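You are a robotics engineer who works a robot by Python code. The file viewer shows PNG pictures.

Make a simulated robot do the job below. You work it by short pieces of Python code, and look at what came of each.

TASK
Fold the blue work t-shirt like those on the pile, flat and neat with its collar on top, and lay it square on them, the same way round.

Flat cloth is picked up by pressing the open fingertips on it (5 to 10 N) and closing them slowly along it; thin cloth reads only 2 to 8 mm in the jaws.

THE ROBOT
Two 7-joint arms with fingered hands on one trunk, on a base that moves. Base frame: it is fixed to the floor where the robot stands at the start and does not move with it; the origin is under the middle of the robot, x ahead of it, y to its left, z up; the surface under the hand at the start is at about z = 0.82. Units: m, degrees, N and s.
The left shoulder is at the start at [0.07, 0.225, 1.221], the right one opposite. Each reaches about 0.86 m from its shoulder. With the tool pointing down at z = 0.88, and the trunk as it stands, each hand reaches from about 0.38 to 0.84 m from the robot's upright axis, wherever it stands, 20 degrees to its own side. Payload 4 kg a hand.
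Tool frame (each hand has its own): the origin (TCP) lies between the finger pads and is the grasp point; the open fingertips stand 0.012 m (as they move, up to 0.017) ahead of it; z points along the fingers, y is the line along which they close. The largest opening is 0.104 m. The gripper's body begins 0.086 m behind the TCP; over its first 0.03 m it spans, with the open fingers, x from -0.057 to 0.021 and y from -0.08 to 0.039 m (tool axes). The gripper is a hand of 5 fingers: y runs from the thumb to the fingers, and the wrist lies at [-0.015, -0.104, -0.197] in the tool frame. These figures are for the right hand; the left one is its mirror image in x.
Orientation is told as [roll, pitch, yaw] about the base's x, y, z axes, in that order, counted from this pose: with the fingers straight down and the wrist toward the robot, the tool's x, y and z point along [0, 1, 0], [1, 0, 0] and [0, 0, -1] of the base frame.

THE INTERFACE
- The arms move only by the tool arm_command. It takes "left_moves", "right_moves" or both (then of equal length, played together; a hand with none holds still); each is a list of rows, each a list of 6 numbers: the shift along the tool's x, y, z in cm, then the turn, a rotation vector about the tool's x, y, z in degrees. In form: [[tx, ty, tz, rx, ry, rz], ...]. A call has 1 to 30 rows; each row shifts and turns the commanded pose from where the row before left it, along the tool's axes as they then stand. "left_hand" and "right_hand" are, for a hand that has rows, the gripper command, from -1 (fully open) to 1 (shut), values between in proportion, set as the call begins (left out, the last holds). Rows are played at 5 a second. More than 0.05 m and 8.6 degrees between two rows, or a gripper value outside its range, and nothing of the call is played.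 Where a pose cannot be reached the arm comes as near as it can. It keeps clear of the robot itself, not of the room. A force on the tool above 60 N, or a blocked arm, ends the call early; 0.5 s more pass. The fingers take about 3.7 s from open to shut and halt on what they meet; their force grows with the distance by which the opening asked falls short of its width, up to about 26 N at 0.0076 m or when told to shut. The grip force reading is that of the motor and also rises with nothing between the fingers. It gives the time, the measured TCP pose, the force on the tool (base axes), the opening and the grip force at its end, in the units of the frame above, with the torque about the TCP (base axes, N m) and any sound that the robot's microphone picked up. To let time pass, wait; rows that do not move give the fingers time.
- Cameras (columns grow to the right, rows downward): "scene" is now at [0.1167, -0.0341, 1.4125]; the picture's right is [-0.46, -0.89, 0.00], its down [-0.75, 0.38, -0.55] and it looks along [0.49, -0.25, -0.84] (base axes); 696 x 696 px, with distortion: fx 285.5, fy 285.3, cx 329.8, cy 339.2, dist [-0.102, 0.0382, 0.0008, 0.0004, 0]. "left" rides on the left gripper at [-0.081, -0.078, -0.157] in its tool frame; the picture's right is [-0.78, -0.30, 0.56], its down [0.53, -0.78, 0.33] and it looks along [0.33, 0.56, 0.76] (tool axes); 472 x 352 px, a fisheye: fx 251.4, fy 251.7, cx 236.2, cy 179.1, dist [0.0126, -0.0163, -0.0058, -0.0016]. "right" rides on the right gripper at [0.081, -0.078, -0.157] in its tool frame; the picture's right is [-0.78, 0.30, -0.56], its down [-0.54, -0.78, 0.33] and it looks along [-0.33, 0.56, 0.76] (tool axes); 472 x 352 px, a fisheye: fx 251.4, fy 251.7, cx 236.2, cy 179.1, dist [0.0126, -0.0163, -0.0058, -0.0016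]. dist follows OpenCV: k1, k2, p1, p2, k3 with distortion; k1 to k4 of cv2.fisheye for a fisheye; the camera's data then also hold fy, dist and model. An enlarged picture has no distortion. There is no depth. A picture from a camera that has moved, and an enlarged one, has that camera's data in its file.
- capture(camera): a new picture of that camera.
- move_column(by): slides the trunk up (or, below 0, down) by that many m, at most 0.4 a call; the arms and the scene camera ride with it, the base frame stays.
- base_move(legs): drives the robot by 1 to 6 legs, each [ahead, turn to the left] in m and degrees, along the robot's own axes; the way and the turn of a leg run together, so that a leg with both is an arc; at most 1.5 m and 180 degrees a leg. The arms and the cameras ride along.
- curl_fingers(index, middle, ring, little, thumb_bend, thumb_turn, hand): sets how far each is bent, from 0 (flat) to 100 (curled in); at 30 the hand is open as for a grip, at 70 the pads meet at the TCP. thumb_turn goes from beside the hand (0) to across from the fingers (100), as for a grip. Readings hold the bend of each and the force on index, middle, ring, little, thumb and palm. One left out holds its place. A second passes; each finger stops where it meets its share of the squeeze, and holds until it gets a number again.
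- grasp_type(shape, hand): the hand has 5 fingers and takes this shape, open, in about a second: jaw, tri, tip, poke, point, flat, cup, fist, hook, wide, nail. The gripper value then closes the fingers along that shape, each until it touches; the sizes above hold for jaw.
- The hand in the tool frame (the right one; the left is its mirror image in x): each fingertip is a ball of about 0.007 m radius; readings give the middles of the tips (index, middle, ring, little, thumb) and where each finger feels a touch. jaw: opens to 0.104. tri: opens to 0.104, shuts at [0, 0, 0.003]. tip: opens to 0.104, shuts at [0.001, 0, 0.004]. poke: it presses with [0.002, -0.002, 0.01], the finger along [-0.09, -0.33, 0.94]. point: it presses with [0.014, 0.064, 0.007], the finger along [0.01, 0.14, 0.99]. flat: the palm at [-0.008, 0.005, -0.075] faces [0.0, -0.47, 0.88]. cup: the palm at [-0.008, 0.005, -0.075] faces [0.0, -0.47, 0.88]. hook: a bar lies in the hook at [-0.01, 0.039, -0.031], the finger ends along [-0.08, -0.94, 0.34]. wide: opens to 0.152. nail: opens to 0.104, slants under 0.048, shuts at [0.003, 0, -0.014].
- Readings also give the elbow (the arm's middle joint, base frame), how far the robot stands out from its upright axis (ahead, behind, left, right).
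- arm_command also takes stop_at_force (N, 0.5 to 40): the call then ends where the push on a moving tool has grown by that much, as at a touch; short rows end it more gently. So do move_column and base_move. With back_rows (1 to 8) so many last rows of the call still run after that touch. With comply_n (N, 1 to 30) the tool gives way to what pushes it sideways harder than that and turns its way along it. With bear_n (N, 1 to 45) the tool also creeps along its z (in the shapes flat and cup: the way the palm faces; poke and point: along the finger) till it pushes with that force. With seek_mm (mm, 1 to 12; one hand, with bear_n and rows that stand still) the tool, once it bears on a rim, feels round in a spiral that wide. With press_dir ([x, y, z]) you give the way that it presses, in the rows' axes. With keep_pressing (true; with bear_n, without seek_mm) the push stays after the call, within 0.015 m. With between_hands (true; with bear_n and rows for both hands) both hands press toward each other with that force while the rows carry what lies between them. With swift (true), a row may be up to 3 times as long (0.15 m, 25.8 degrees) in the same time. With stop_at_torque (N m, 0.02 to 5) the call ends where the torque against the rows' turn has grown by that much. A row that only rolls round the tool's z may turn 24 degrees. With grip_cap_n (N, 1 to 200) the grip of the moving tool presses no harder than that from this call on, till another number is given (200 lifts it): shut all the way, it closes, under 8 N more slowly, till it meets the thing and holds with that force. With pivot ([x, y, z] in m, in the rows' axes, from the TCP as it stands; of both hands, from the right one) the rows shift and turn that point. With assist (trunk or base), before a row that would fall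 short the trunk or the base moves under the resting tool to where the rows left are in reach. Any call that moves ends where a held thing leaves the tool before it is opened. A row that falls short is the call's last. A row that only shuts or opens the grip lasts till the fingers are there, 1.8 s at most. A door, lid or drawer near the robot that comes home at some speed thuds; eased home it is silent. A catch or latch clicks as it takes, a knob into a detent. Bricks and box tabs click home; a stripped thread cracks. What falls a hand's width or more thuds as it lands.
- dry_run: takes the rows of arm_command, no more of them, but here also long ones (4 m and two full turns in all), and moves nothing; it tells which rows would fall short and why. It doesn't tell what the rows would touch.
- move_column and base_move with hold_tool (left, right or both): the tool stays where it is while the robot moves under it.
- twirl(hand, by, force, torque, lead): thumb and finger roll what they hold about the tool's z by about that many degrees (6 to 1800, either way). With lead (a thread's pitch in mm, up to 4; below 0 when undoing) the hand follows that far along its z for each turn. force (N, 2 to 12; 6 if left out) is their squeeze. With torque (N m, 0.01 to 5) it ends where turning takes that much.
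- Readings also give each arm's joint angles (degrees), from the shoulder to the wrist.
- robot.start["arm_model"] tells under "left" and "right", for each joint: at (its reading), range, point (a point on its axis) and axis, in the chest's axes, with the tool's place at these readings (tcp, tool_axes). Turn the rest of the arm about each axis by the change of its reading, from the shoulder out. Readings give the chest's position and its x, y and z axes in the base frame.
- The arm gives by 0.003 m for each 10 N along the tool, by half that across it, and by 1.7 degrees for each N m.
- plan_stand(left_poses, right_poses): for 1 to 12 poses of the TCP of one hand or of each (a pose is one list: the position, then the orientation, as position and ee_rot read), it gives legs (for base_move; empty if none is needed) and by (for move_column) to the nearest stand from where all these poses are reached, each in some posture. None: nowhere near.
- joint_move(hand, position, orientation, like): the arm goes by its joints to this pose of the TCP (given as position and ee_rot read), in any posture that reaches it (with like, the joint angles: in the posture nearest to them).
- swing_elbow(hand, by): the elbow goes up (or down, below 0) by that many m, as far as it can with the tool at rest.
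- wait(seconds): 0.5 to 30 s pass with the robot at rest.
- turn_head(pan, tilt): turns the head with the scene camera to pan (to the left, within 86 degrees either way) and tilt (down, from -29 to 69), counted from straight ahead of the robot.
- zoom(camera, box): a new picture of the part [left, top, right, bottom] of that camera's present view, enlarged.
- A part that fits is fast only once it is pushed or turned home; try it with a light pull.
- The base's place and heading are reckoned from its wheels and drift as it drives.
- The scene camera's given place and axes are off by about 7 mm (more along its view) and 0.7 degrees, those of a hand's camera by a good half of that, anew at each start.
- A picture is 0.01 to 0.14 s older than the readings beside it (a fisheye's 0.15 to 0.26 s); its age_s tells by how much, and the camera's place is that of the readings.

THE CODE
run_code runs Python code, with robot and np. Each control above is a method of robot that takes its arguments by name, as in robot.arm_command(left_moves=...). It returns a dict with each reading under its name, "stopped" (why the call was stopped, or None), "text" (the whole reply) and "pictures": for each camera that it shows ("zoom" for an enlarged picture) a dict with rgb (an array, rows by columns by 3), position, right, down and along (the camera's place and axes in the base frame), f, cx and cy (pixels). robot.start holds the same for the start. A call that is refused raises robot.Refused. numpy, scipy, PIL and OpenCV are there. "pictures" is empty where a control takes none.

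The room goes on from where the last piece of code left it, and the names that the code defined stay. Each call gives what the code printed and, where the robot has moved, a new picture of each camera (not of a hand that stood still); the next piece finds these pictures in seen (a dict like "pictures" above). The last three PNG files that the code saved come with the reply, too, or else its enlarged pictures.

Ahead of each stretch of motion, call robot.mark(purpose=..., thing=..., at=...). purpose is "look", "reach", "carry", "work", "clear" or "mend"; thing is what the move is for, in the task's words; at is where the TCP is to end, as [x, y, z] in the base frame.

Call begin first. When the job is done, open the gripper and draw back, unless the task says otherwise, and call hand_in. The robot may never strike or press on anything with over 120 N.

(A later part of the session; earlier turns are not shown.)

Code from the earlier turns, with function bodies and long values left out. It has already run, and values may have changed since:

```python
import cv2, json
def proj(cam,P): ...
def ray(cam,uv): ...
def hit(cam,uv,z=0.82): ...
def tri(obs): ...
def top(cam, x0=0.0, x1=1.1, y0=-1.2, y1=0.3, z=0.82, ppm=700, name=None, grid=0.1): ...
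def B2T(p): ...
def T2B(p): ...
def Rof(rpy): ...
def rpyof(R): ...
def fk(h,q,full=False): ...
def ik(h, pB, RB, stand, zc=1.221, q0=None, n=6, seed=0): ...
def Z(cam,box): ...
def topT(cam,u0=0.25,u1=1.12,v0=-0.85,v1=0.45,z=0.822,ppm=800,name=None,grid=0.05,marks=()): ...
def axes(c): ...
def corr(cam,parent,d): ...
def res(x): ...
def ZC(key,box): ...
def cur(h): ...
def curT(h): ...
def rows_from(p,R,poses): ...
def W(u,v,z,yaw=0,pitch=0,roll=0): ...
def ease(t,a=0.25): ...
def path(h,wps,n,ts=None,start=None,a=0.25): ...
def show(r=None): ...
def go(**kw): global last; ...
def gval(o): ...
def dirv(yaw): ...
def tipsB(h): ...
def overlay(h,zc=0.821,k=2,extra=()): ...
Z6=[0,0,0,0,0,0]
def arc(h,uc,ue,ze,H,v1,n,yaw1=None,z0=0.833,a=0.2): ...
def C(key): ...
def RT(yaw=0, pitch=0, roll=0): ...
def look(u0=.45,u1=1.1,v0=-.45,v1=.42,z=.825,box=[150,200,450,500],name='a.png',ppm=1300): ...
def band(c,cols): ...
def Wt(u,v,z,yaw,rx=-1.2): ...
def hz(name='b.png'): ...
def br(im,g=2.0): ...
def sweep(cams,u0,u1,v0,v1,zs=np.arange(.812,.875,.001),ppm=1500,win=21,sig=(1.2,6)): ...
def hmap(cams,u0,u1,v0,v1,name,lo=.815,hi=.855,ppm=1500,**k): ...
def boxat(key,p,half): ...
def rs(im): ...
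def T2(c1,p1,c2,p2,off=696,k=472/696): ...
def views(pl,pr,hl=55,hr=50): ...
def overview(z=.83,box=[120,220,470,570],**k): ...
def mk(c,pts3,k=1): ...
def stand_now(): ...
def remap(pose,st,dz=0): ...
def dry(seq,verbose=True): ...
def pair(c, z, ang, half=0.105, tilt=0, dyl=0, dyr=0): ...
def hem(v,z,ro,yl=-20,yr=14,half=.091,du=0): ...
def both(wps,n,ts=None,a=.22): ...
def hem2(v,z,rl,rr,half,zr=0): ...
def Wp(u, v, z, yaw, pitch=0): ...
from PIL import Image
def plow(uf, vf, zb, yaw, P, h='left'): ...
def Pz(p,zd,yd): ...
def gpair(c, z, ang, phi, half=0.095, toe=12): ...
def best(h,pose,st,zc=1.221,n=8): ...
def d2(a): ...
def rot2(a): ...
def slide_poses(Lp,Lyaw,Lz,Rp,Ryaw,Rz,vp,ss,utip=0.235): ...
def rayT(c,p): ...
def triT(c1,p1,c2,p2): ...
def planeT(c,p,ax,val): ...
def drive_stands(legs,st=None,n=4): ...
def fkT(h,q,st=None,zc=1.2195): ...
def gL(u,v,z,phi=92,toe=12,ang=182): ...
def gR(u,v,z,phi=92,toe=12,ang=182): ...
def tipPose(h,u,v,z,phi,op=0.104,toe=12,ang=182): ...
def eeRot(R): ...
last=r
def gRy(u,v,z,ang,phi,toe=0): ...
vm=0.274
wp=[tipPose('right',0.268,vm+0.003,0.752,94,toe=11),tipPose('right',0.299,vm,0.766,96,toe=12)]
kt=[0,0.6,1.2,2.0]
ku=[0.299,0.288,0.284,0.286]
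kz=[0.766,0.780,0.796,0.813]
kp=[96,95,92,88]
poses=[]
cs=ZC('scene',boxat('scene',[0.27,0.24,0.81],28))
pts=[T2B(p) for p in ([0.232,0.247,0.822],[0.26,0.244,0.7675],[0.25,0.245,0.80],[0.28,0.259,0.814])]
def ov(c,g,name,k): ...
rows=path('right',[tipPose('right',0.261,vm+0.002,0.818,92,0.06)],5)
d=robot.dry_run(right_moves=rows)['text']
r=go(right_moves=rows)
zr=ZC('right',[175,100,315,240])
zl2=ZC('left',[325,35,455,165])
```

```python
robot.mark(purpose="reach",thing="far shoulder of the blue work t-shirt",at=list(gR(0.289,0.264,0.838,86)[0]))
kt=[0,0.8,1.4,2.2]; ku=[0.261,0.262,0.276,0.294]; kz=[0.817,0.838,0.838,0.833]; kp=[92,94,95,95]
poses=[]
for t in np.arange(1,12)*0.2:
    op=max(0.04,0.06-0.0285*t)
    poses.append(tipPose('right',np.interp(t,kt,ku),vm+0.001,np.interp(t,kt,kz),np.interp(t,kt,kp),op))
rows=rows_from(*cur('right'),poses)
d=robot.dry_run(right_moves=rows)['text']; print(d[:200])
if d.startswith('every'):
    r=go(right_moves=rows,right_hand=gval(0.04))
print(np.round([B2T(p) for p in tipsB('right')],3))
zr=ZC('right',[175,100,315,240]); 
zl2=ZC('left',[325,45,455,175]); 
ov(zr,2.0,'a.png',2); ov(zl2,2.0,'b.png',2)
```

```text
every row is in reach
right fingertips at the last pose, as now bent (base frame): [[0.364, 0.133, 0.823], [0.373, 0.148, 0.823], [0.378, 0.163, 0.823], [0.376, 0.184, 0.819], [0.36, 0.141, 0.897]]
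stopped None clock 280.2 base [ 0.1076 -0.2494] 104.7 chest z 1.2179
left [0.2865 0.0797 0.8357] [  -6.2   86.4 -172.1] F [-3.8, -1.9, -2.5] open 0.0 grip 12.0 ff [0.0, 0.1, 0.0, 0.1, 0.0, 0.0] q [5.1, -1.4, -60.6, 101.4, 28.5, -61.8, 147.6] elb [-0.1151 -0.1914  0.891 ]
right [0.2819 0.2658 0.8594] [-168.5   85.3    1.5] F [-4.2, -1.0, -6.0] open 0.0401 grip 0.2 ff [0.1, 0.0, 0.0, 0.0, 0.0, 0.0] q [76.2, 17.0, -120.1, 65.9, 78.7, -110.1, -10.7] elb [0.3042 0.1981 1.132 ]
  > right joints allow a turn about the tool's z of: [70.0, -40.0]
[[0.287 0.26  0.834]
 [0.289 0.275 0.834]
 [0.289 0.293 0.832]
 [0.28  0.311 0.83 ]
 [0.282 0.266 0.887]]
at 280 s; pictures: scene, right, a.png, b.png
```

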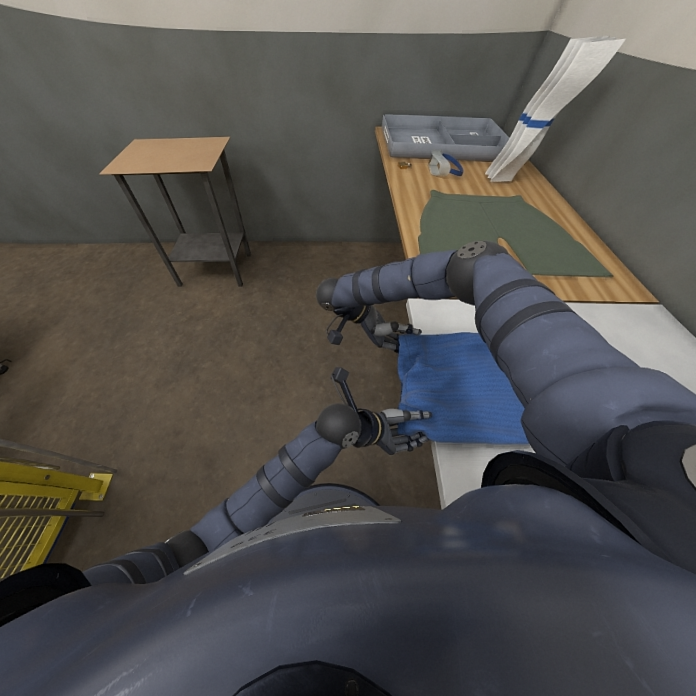

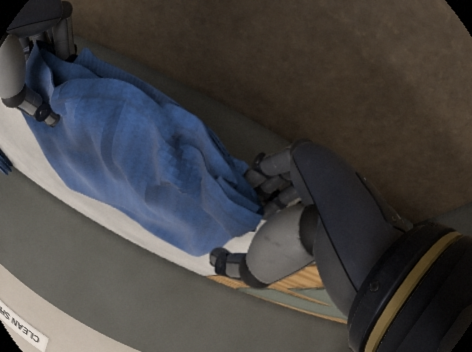

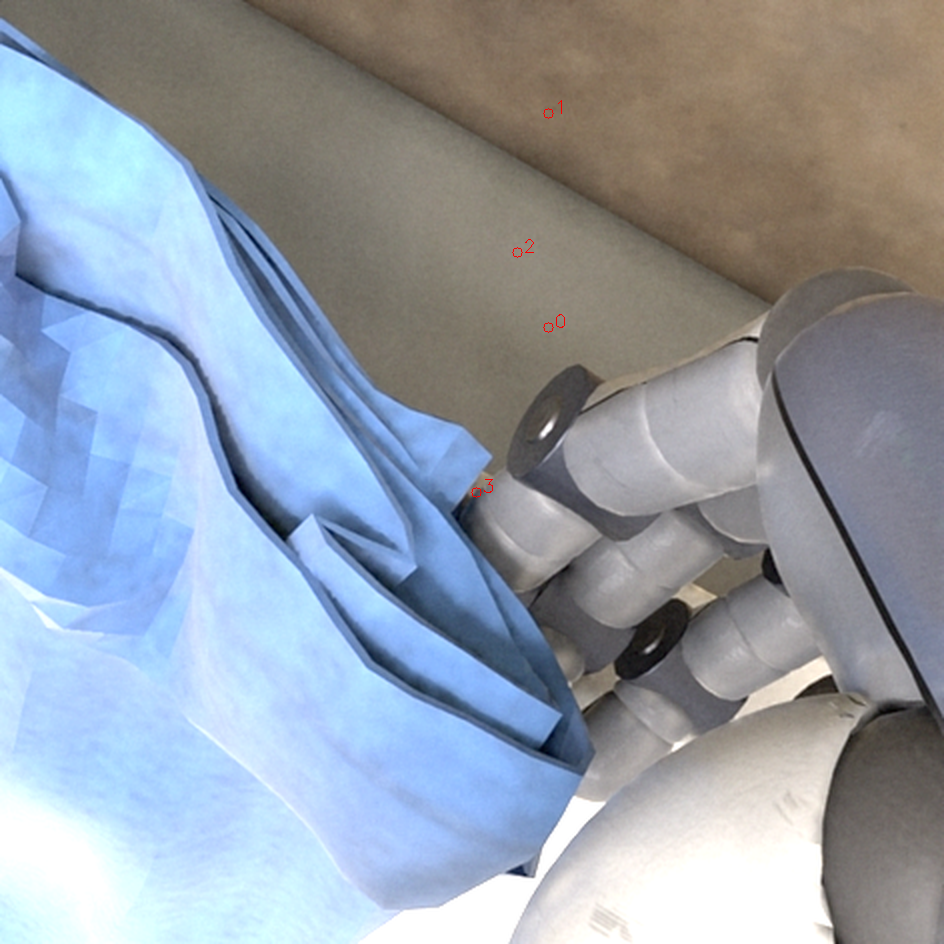

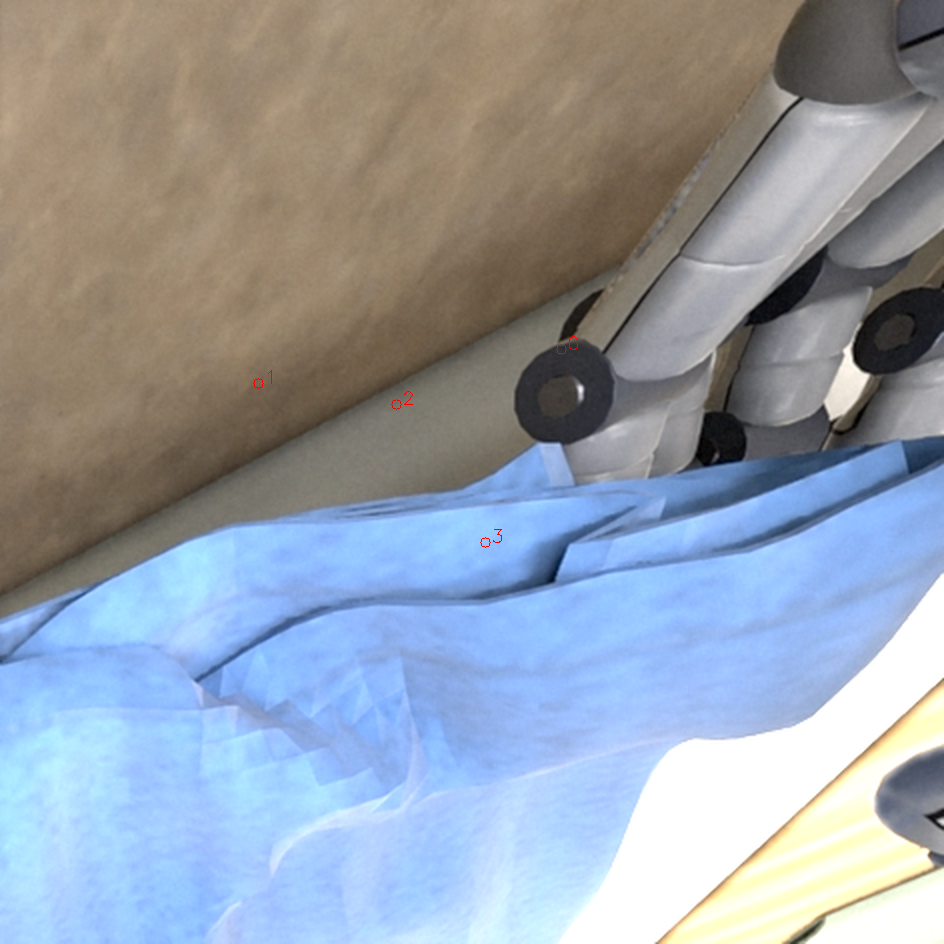

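```python
robot.mark(purpose="mend",thing="far shoulder of the blue work t-shirt",at=list(tipPose('right',0.307,vm,0.746,90)[0]))
kt=[0,1.0,1.8,2.8]; ku=[0.293,0.258,0.257,0.266]; kz=[0.834,0.816,0.785,0.746]; kp=[95,92,91,90]
poses=[]
for t in np.arange(1,15)*0.2:
    op=min(0.104,0.04+0.0285*t)
    poses.append(tipPose('right',np.interp(t,kt,ku),vm+0.001,np.interp(t,kt,kz),np.interp(t,kt,kp),op))
rows=rows_from(*cur('right'),poses)
d=robot.dry_run(right_moves=rows)['text']; print(d[:200])
if d.startswith('every'):
    r=go(right_moves=rows,right_hand=-1)
print(np.round([B2T(p) for p in tipsB('right')],3))
zr=ZC('right',[165,115,305,255]); 
zl2=ZC('left',[325,15,455,145]); 
ov(zr,2.0,'a.png',2); ov(zl2,2.0,'b.png',2)
cs=ZC('scene',boxat('scene',[0.27,0.24,0.80],28)); ov(cs,1.3,'c.png',1)
```

```text
every row is in reach
right fingertips at the last pose, as now bent (base frame): [[0.341, 0.141, 0.777], [0.35, 0.156, 0.778], [0.355, 0.171, 0.777], [0.353, 0.191, 0.776], [0.343, 0.147, 0.831]]
stopped None clock 283.6 base [ 0.1076 -0.2494] 104.7 chest z 1.2187
left [0.2866 0.0797 0.8357] [  -6.2   86.4 -172.2] F [-4.2, -1.9, -2.5] open 0.0 grip 12.1 ff [0.0, 0.0, 0.1, 0.1, 0.1, 0.0] q [5.1, -1.4, -60.6, 101.3, 28.5, -61.7, 147.5] elb [-0.1151 -0.1914  0.891 ]
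right [0.2609 0.2651 0.8043] [-126.7   89.6   43.1] F [-3.5, -2.7, -4.1] open 0.0979 grip 0.1 ff [0.1, 0.0, 0.0, 0.0, 0.1, 0.0] q [70.3, 11.9, -119.5, 55.7, 77.8, -103.4, -13.2] elb [0.2767 0.1861 1.1   ]
  > right joints allow a turn about the tool's z of: [80.0, -30.0]
[[0.264 0.259 0.747]
 [0.267 0.275 0.746]
 [0.266 0.292 0.745]
 [0.25  0.311 0.747]
 [0.262 0.265 0.863]]
at 287 s; pictures: scene, right, a.png, b.png, c.png
```

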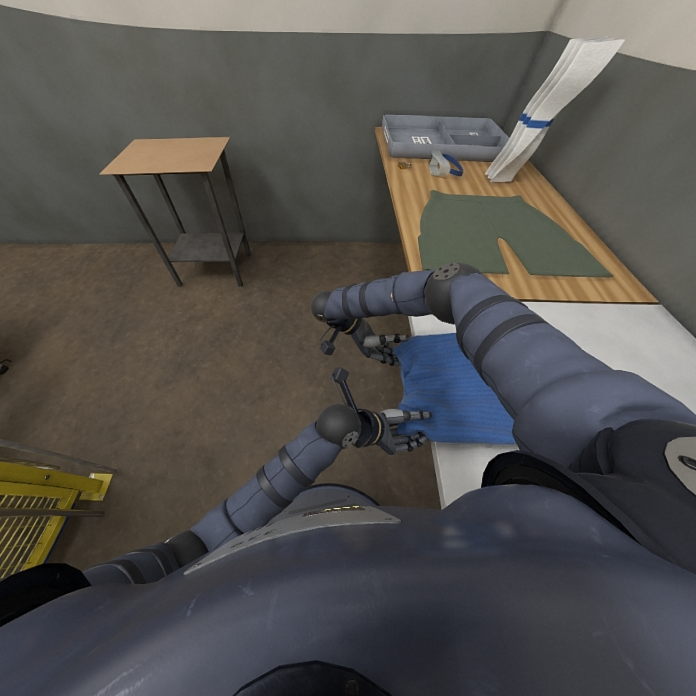

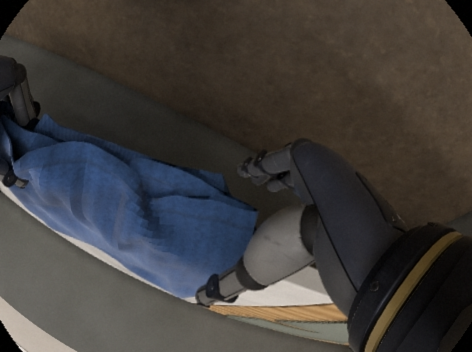

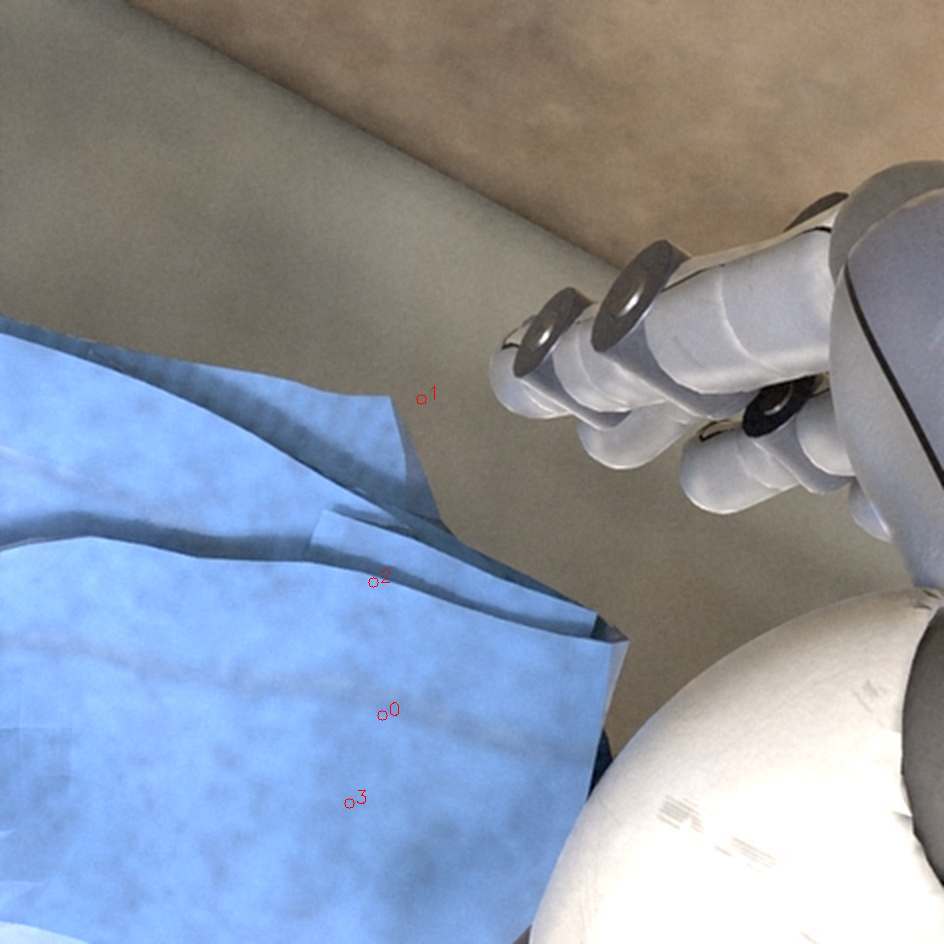

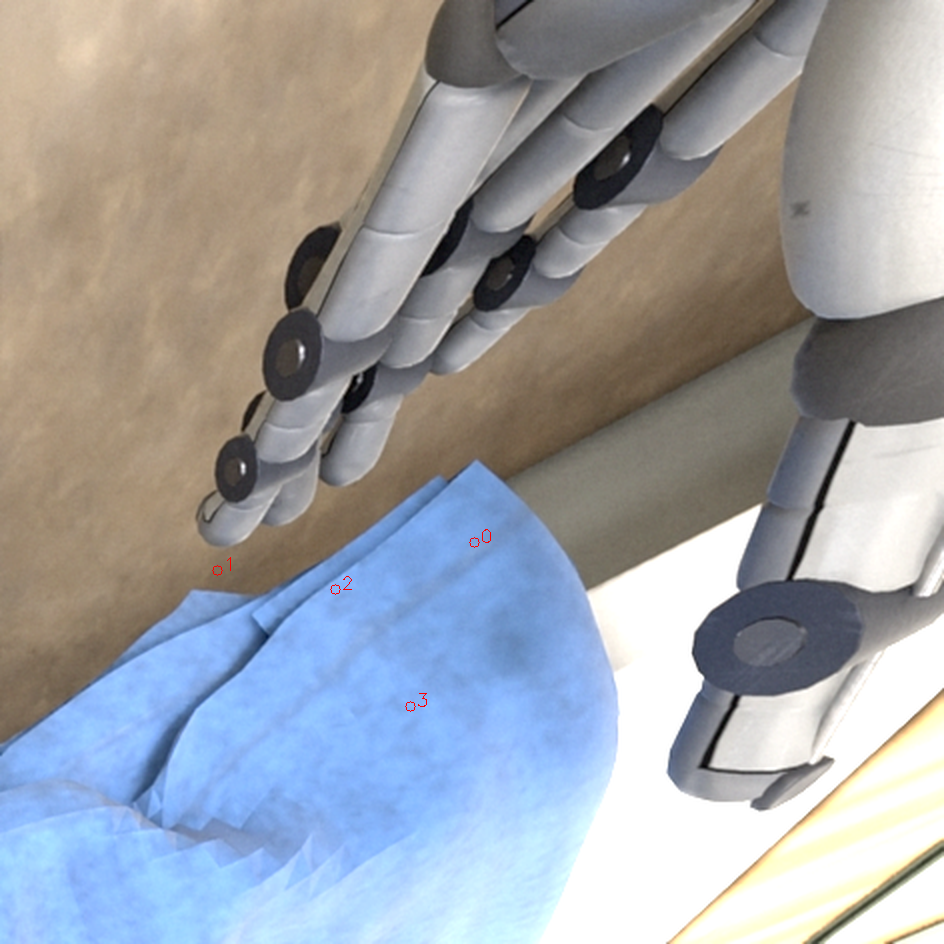

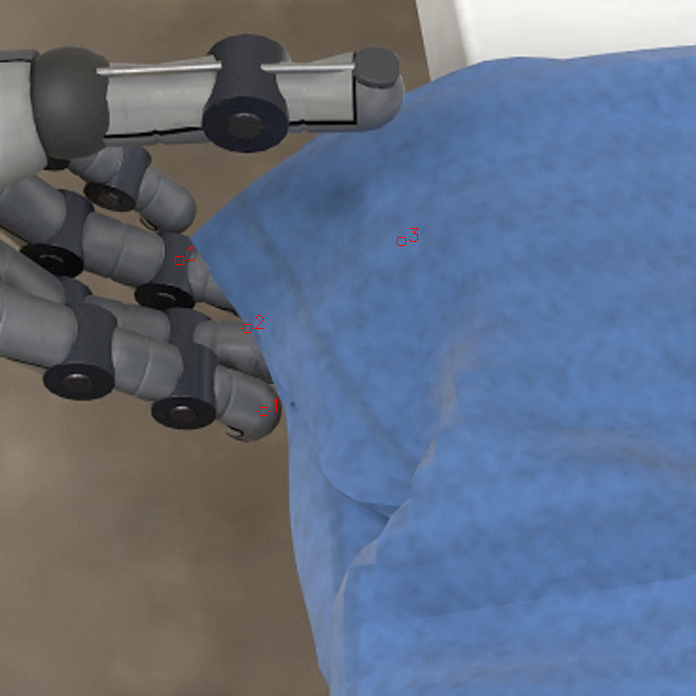

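```python
print('tip',triT(zr,np.array((390,396))/2,zl2,np.array((191,590))/2))
print('hem',triT(zr,np.array((629,640))/2,zl2,np.array((477,460))/2), triT(zr,np.array((629,640))/2,cs,(192,237)))
print('hem in',triT(zr,np.array((326,508))/2,zl2,np.array((253,617))/2))
print('hem2',triT(zr,np.array((597,613))/2,zl2,np.array((443,476))/2))
for u in (0.26,0.27,0.28): print(u,planeT(zr,np.array((445,527))/2,0,u),planeT(zr,np.array((610,755))/2,0,u))
```

```text
tip (array([0.2645, 0.2403, 0.7653]), 0.002)
hem (array([0.2404, 0.2732, 0.7961]), 0.001) (array([0.2418, 0.2724, 0.7949]), 0.0037)
hem in (array([0.258 , 0.2375, 0.7892]), 0.001)
hem2 (array([0.242 , 0.2691, 0.794 ]), 0.0009)
0.26 [0.26   0.253  0.7831] [0.26   0.2832 0.8013]
0.27 [0.27   0.2555 0.7772] [0.27   0.2874 0.7965]
0.28 [0.28   0.2579 0.7713] [0.28   0.2916 0.7916]
at 287 s; pictures: none, as the robot has not moved
```

```python
vm=0.269
robot.mark(purpose="reach",thing="far shoulder of the blue work t-shirt",at=list(gR(0.285,0.259,0.838,86)[0]))
kt=[0,0.5,1.0,1.4,1.8,2.2,2.6,3.0,3.4]
ku=[0.267,0.287,0.308,0.310,0.301,0.293,0.287,0.284,0.284]
kz=[0.746,0.750,0.754,0.764,0.771,0.778,0.788,0.80,0.812]
kp=[90,91,91,89,87,86,86,86,86]; kv=[0.275,0.271,vm,vm,vm,vm,vm,vm,vm]
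poses=[tipPose('right',np.interp(t,kt,ku),np.interp(t,kt,kv),np.interp(t,kt,kz),np.interp(t,kt,kp),0.104) for t in np.arange(1,18)*0.2]
rows=rows_from(*cur('right'),poses)
d=robot.dry_run(right_moves=rows)['text']; print(d[:200])
if d.startswith('every'):
    r=go(right_moves=rows)
print(np.round([B2T(p) for p in tipsB('right')],3))
zr=ZC('right',[175,90,315,230]); 
zl2=ZC('left',[325,35,455,165]); 
ov(zr,2.0,'a.png',2); ov(zl2,2.0,'b.png',2)
cs=ZC('scene',boxat('scene',[0.27,0.24,0.82],28)); ov(cs,1.3,'c.png',1)
```

```text
every row is in reach
right fingertips at the last pose, as now bent (base frame): [[0.353, 0.13, 0.815], [0.363, 0.144, 0.812], [0.368, 0.159, 0.811], [0.361, 0.183, 0.815], [0.363, 0.133, 0.93]]
stopped None clock 291.7 base [ 0.1076 -0.2494] 104.7 chest z 1.2188
left [0.2865 0.0796 0.8357] [  -6.2   86.4 -172.2] F [-3.7, -1.4, -2.8] open 0.0 grip 12.0 ff [0.0, 0.0, 0.0, 0.0, 0.0, 0.0] q [5.1, -1.4, -60.6, 101.3, 28.5, -61.7, 147.5] elb [-0.1151 -0.1914  0.892 ]
right [0.2822 0.2588 0.872 ] [  13.6   86.2 -176.3] F [-3.2, -2.9, -5.9] open 0.0979 grip 0.0 ff [0.1, 0.0, 0.0, 0.0, 0.0, 0.1] q [79.7, 23.2, -116.9, 75.9, 80.5, -106.7, -9.0] elb [0.3372 0.2017 1.155 ]
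  > right joints allow a turn about the tool's z of: [80.0, -50.0]
[[0.281 0.252 0.815]
 [0.284 0.269 0.813]
 [0.283 0.285 0.812]
 [0.267 0.304 0.815]
 [0.288 0.259 0.931]]
at 295 s; pictures: scene, right, a.png, b.png, c.png
```

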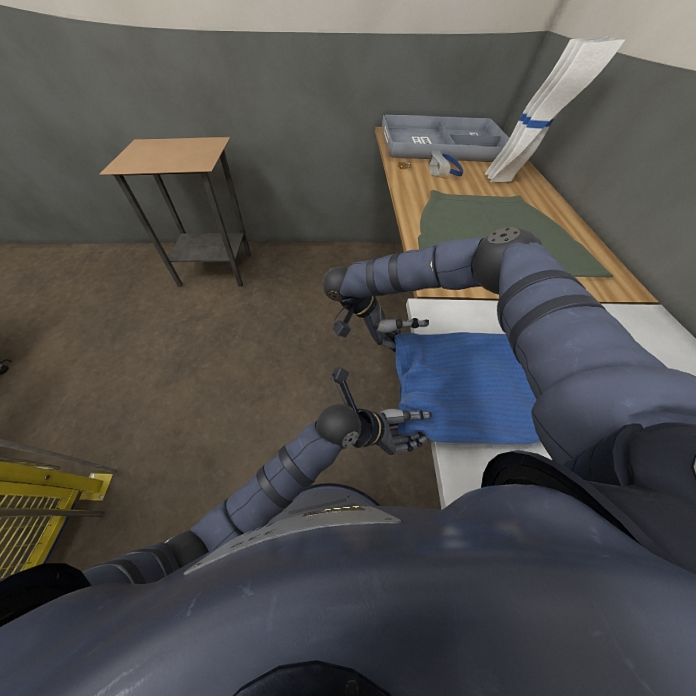

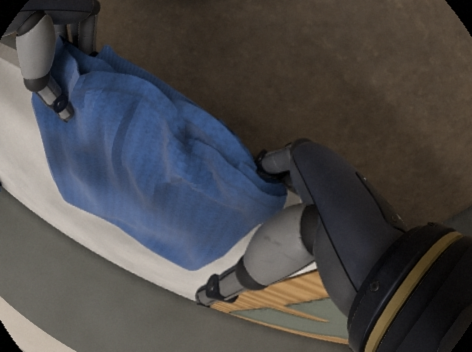

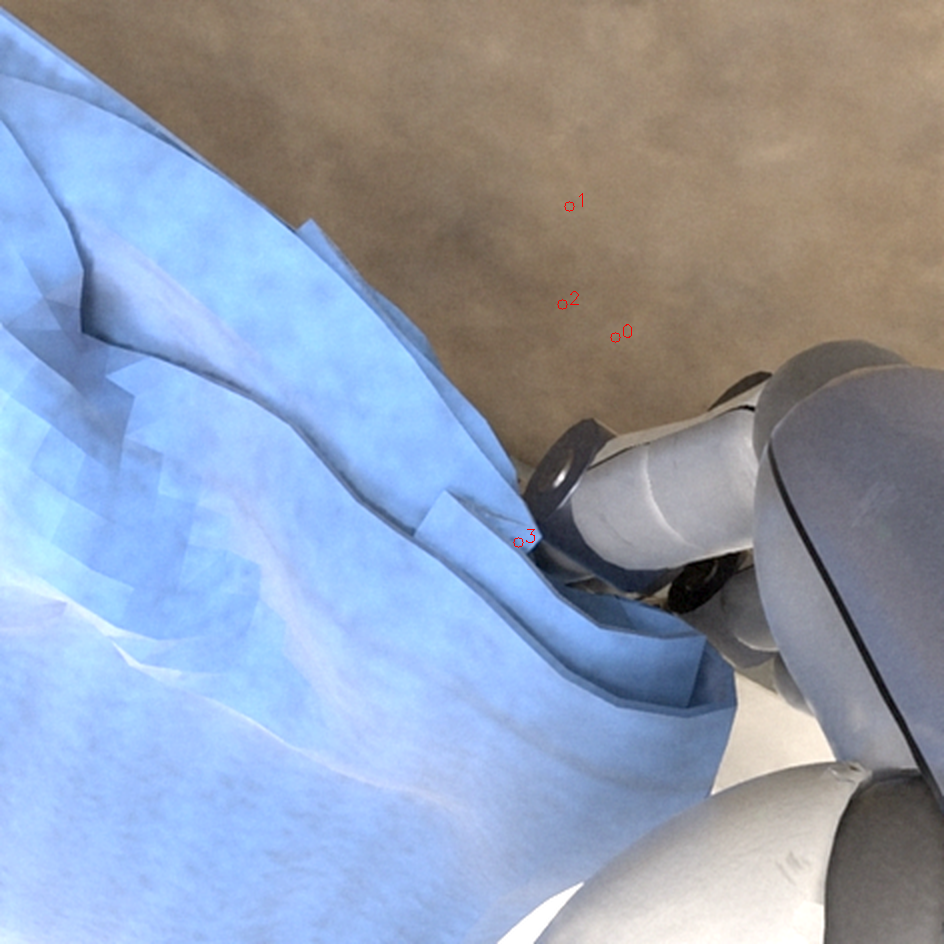

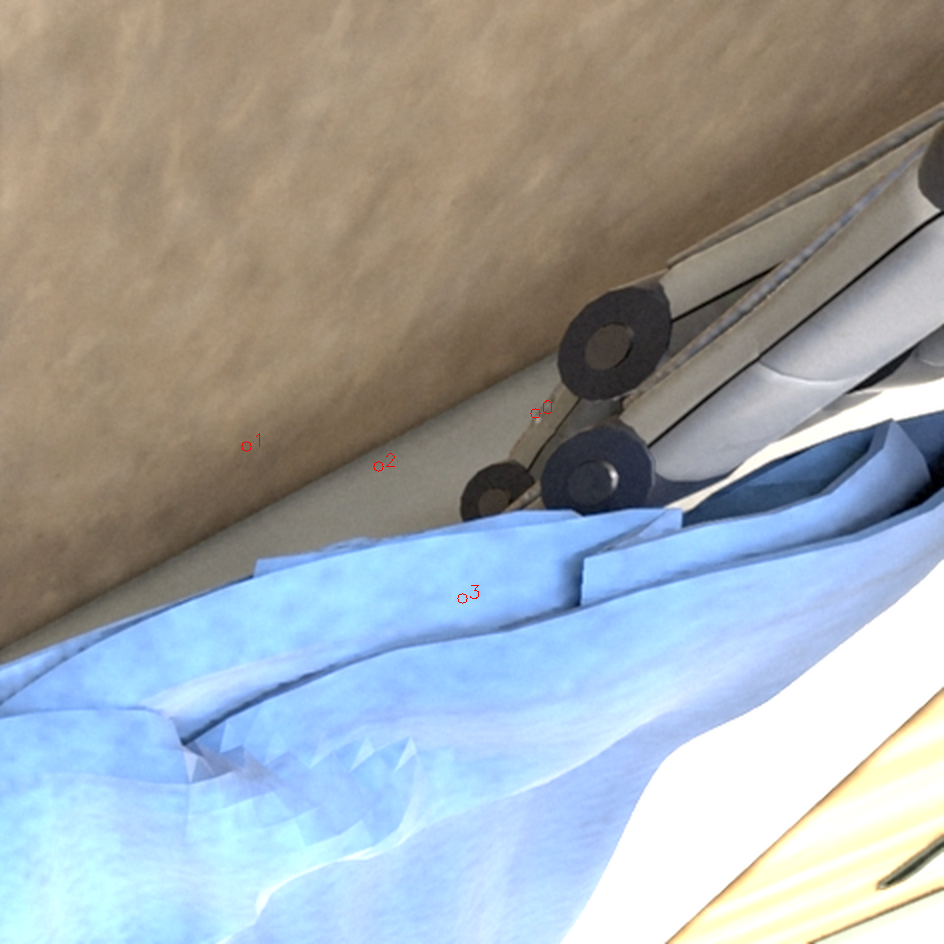

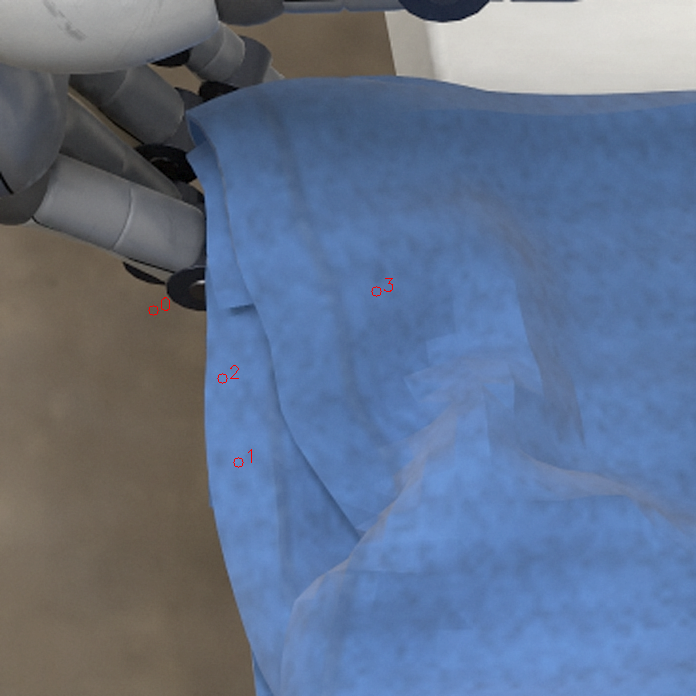

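```python
kt=[0,0.8,1.6]; ku=[0.284,0.276,0.274]; kz=[0.813,0.817,0.821]; kp=[86,88,89]
poses=[]
for t in np.arange(1,9)*0.2:
    op=max(0.06,0.101-0.0285*t)
    poses.append(tipPose('right',np.interp(t,kt,ku),vm+0.002*t/1.6,np.interp(t,kt,kz),np.interp(t,kt,kp),op))
rows=rows_from(*cur('right'),poses)
r=go(right_moves=rows,right_hand=gval(0.06))
print(np.round([B2T(p) for p in tipsB('right')],3))
zr=ZC('right',[175,100,315,240]); 
zl2=ZC('left',[325,35,455,165]); 
ov(zr,2.0,'a.png',2); ov(zl2,2.0,'b.png',2)
cs=ZC('scene',boxat('scene',[0.27,0.24,0.82],28)); ov(cs,1.3,'c.png',1)
```

```text
stopped None clock 298.8 base [ 0.1076 -0.2494] 104.7 chest z 1.2188
left [0.2864 0.0797 0.8357] [  -6.1   86.4 -172. ] F [-3.8, -1.5, -2.8] open 0.0 grip 12.1 ff [0.1, 0.0, 0.0, 0.0, 0.0, 0.1] q [5.1, -1.4, -60.6, 101.3, 28.5, -61.7, 147.5] elb [-0.1151 -0.1914  0.892 ]
right [0.2659 0.261  0.8579] [  22.7   88.6 -167.3] F [-3.8, -1.3, -3.5] open 0.0593 grip 0.0 ff [0.1, 0.0, 0.0, 0.0, 0.0, 0.0] q [77.1, 18.3, -117.3, 69.2, 80.1, -107.5, -9.9] elb [0.311  0.1998 1.138 ]
  > right joints allow a turn about the tool's z of: [80.0, -50.0]
[[0.269 0.254 0.821]
 [0.271 0.271 0.821]
 [0.27  0.287 0.82 ]
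 [0.26  0.305 0.818]
 [0.27  0.26  0.896]]
at 299 s; pictures: scene, right, a.png, b.png, c.png
```

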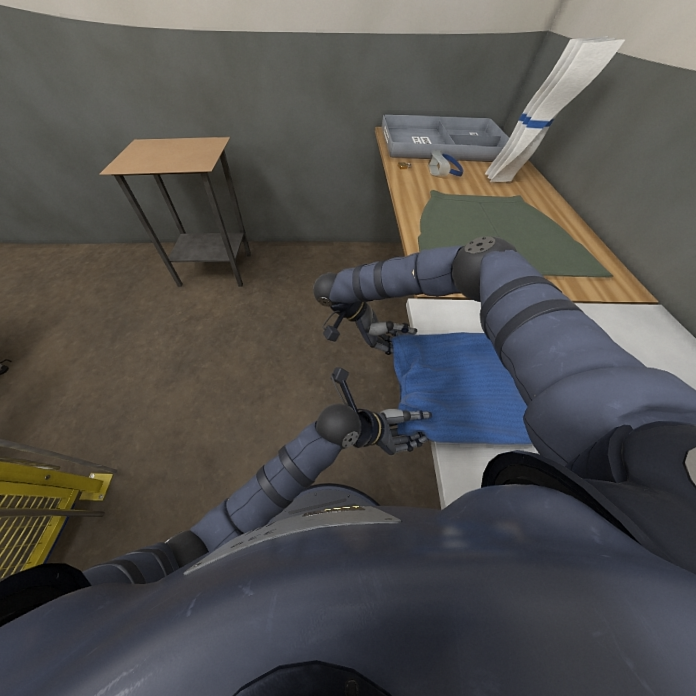

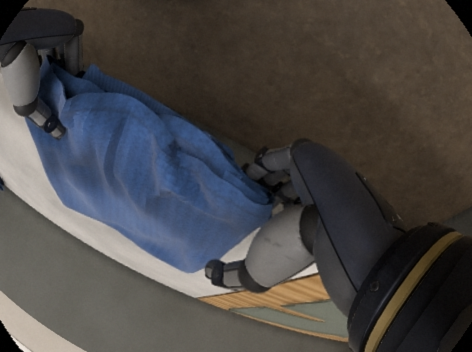

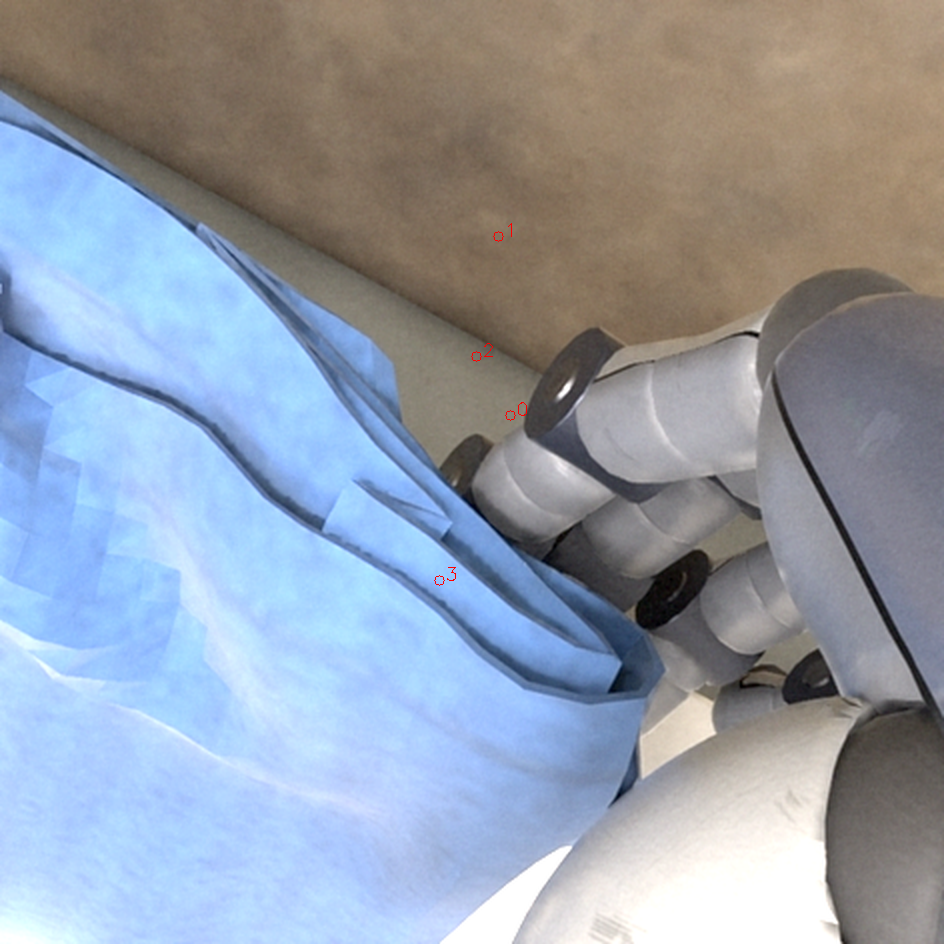

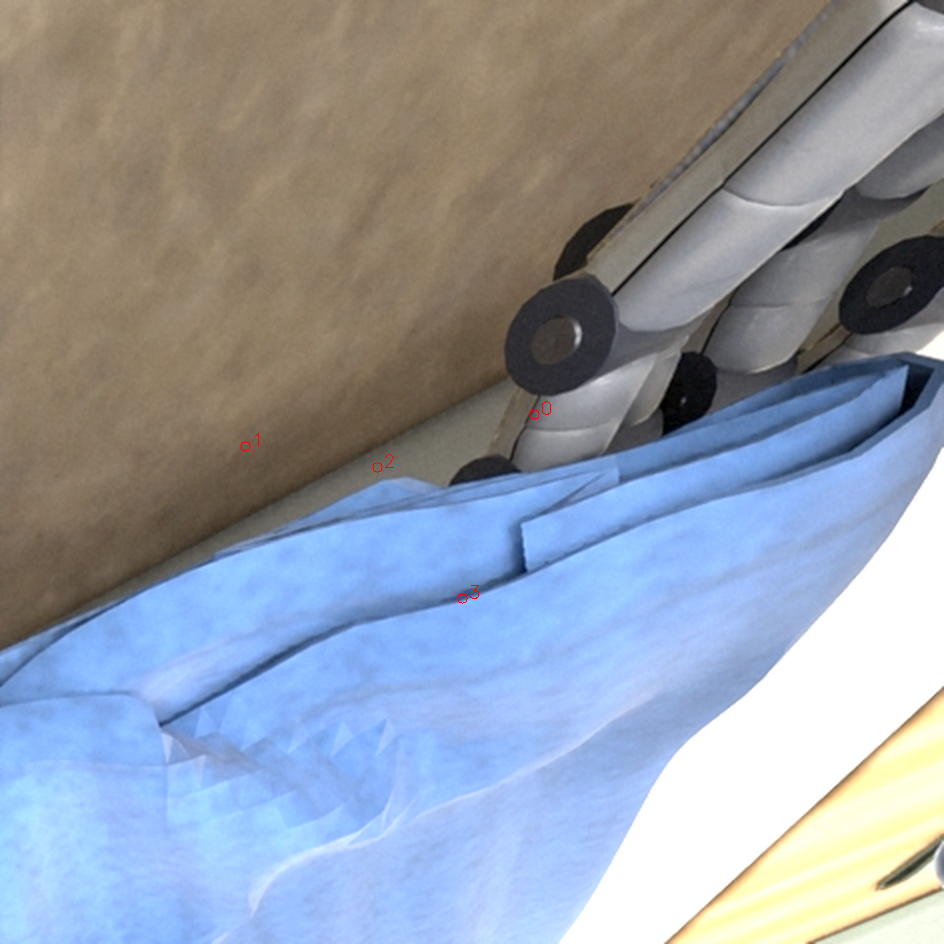

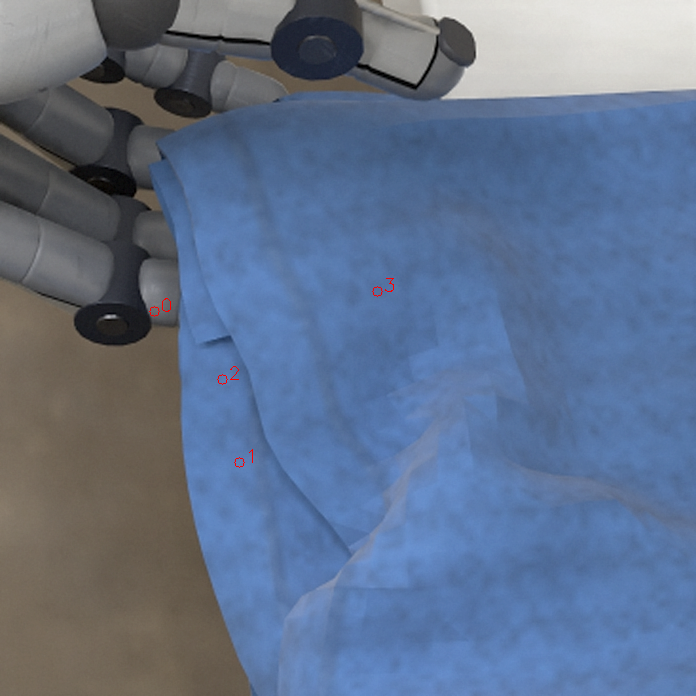

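```python
print('tip',triT(zr,np.array((373,340))/2,zl2,np.array((388,479))/2))
print('tipb',triT(zr,np.array((393,365))/2,zl2,np.array((412,479))/2))
print('hem in',triT(zr,np.array((356,480))/2,zl2,np.array((523,522))/2))
print('hem2',triT(zr,np.array((620,660))/2,zl2,np.array((906,367))/2))
print('hem3',triT(zr,np.array((452,522))/2,zl2,np.array((617,468))/2))
zs=ZC('right',[250,185,290,225]); Image.fromarray(br(zs['rgb'],2.2)).resize((944,944),Image.LANCZOS).save('a.png')
zs2=ZC('right',[40,30,140,130]); Image.fromarray(br(zs2['rgb'],2.2)).resize((944,944),Image.LANCZOS).save('b.png')
```

```text
tip (array([0.2353, 0.2291, 0.8185]), 0.0018)
tipb (array([0.2368, 0.2327, 0.8192]), 0.0014)
hem in (array([0.2352, 0.2337, 0.8378]), 0.0016)
hem2 (array([0.2256, 0.2657, 0.849 ]), 0.0014)
hem3 (array([0.2328, 0.2451, 0.8383]), 0.0016)
at 299 s; pictures: a.png, b.png
```

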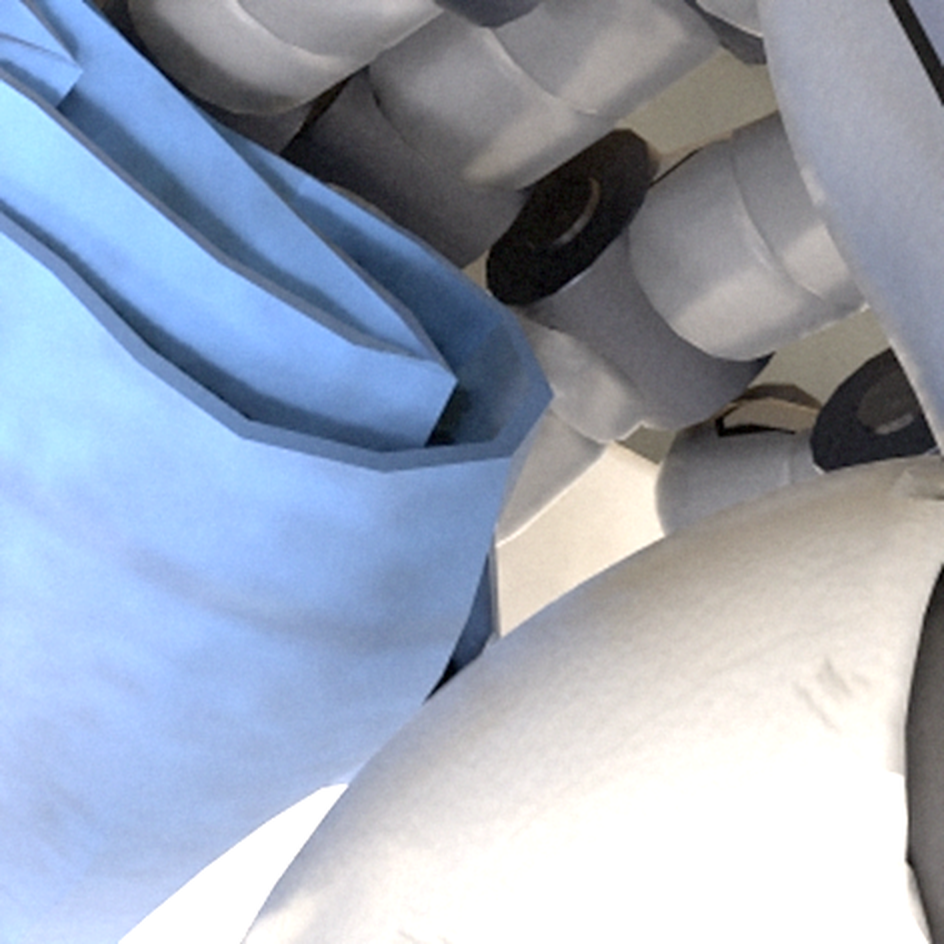

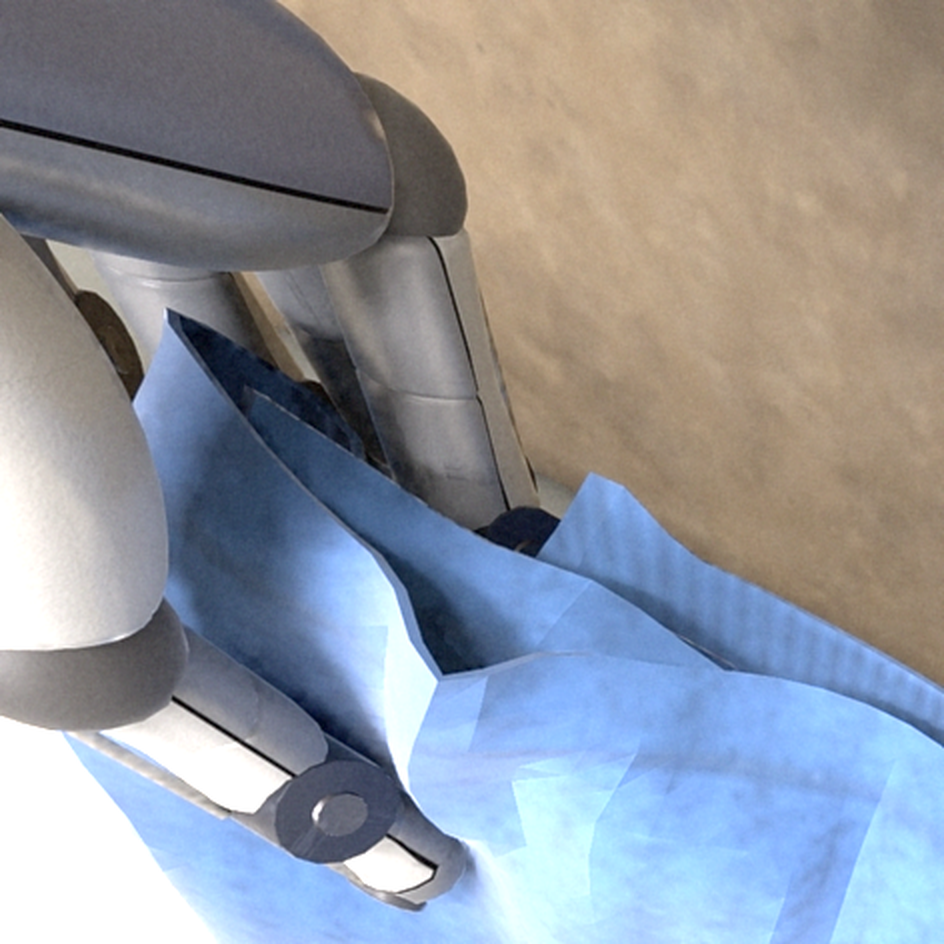

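```python
robot.mark(purpose="mend",thing="far shoulder of the blue work t-shirt",at=list(T2B([0.243,0.272,0.84])))
r=go(right_moves=path('right',[gR(0.268,0.261,0.840,88)],8)+[Z6]*4,right_hand=1,grip_cap_n=10)
print(last['right_fingertips'])
zr=ZC('right',[150,130,310,290]); Image.fromarray(br(zr['rgb'],2)).resize((944,944),Image.LANCZOS).save('a.png')
zl2=ZC('left',[325,45,465,185]); Image.fromarray(br(zl2['rgb'],2)).resize((944,944),Image.LANCZOS).save('b.png')
cs=ZC('scene',boxat('scene',[0.27,0.2,0.83],45)); Image.fromarray(br(cs['rgb'],1.3)).save('c.png')
```

```text
stopped None clock 303.8 base [ 0.1076 -0.2494] 104.7 chest z 1.2188
left [0.2865 0.0797 0.8357] [  -6.2   86.4 -172.1] F [-3.8, -1.4, -2.8] open 0.0 grip 11.8 ff [0.0, 0.0, 0.0, 0.1, 0.1, 0.0] q [5.1, -1.4, -60.6, 101.3, 28.5, -61.7, 147.5] elb [-0.1151 -0.1914  0.892 ]
right [0.2669 0.2616 0.8403] [  4.7  88.1 174.7] F [-4.1, -2.3, -3.9] open 0.0 grip 10.1 ff [0.0, 0.0, 0.0, 0.1, 0.0, 0.0] q [75.2, 17.7, -117.5, 67.1, 78.9, -105.6, -10.2] elb [0.3081 0.1965 1.128 ]
  > left_mean force: [-3.85, -1.45, -2.87]
  > right_mean force: [-4.04, -2.17, -3.93]
  > right joints allow a turn about the tool's z of: [80.0, -40.0]
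[[0.0058, 0.0031, 0.0043], [-0.0102, 0.0035, 0.0064], [-0.0276, -0.0001, 0.001], [-0.0426, 0.0017, -0.0121], [-0.0011, -0.0157, 0.0043]]
at 304 s; pictures: scene, right, a.png, b.png, c.png
```

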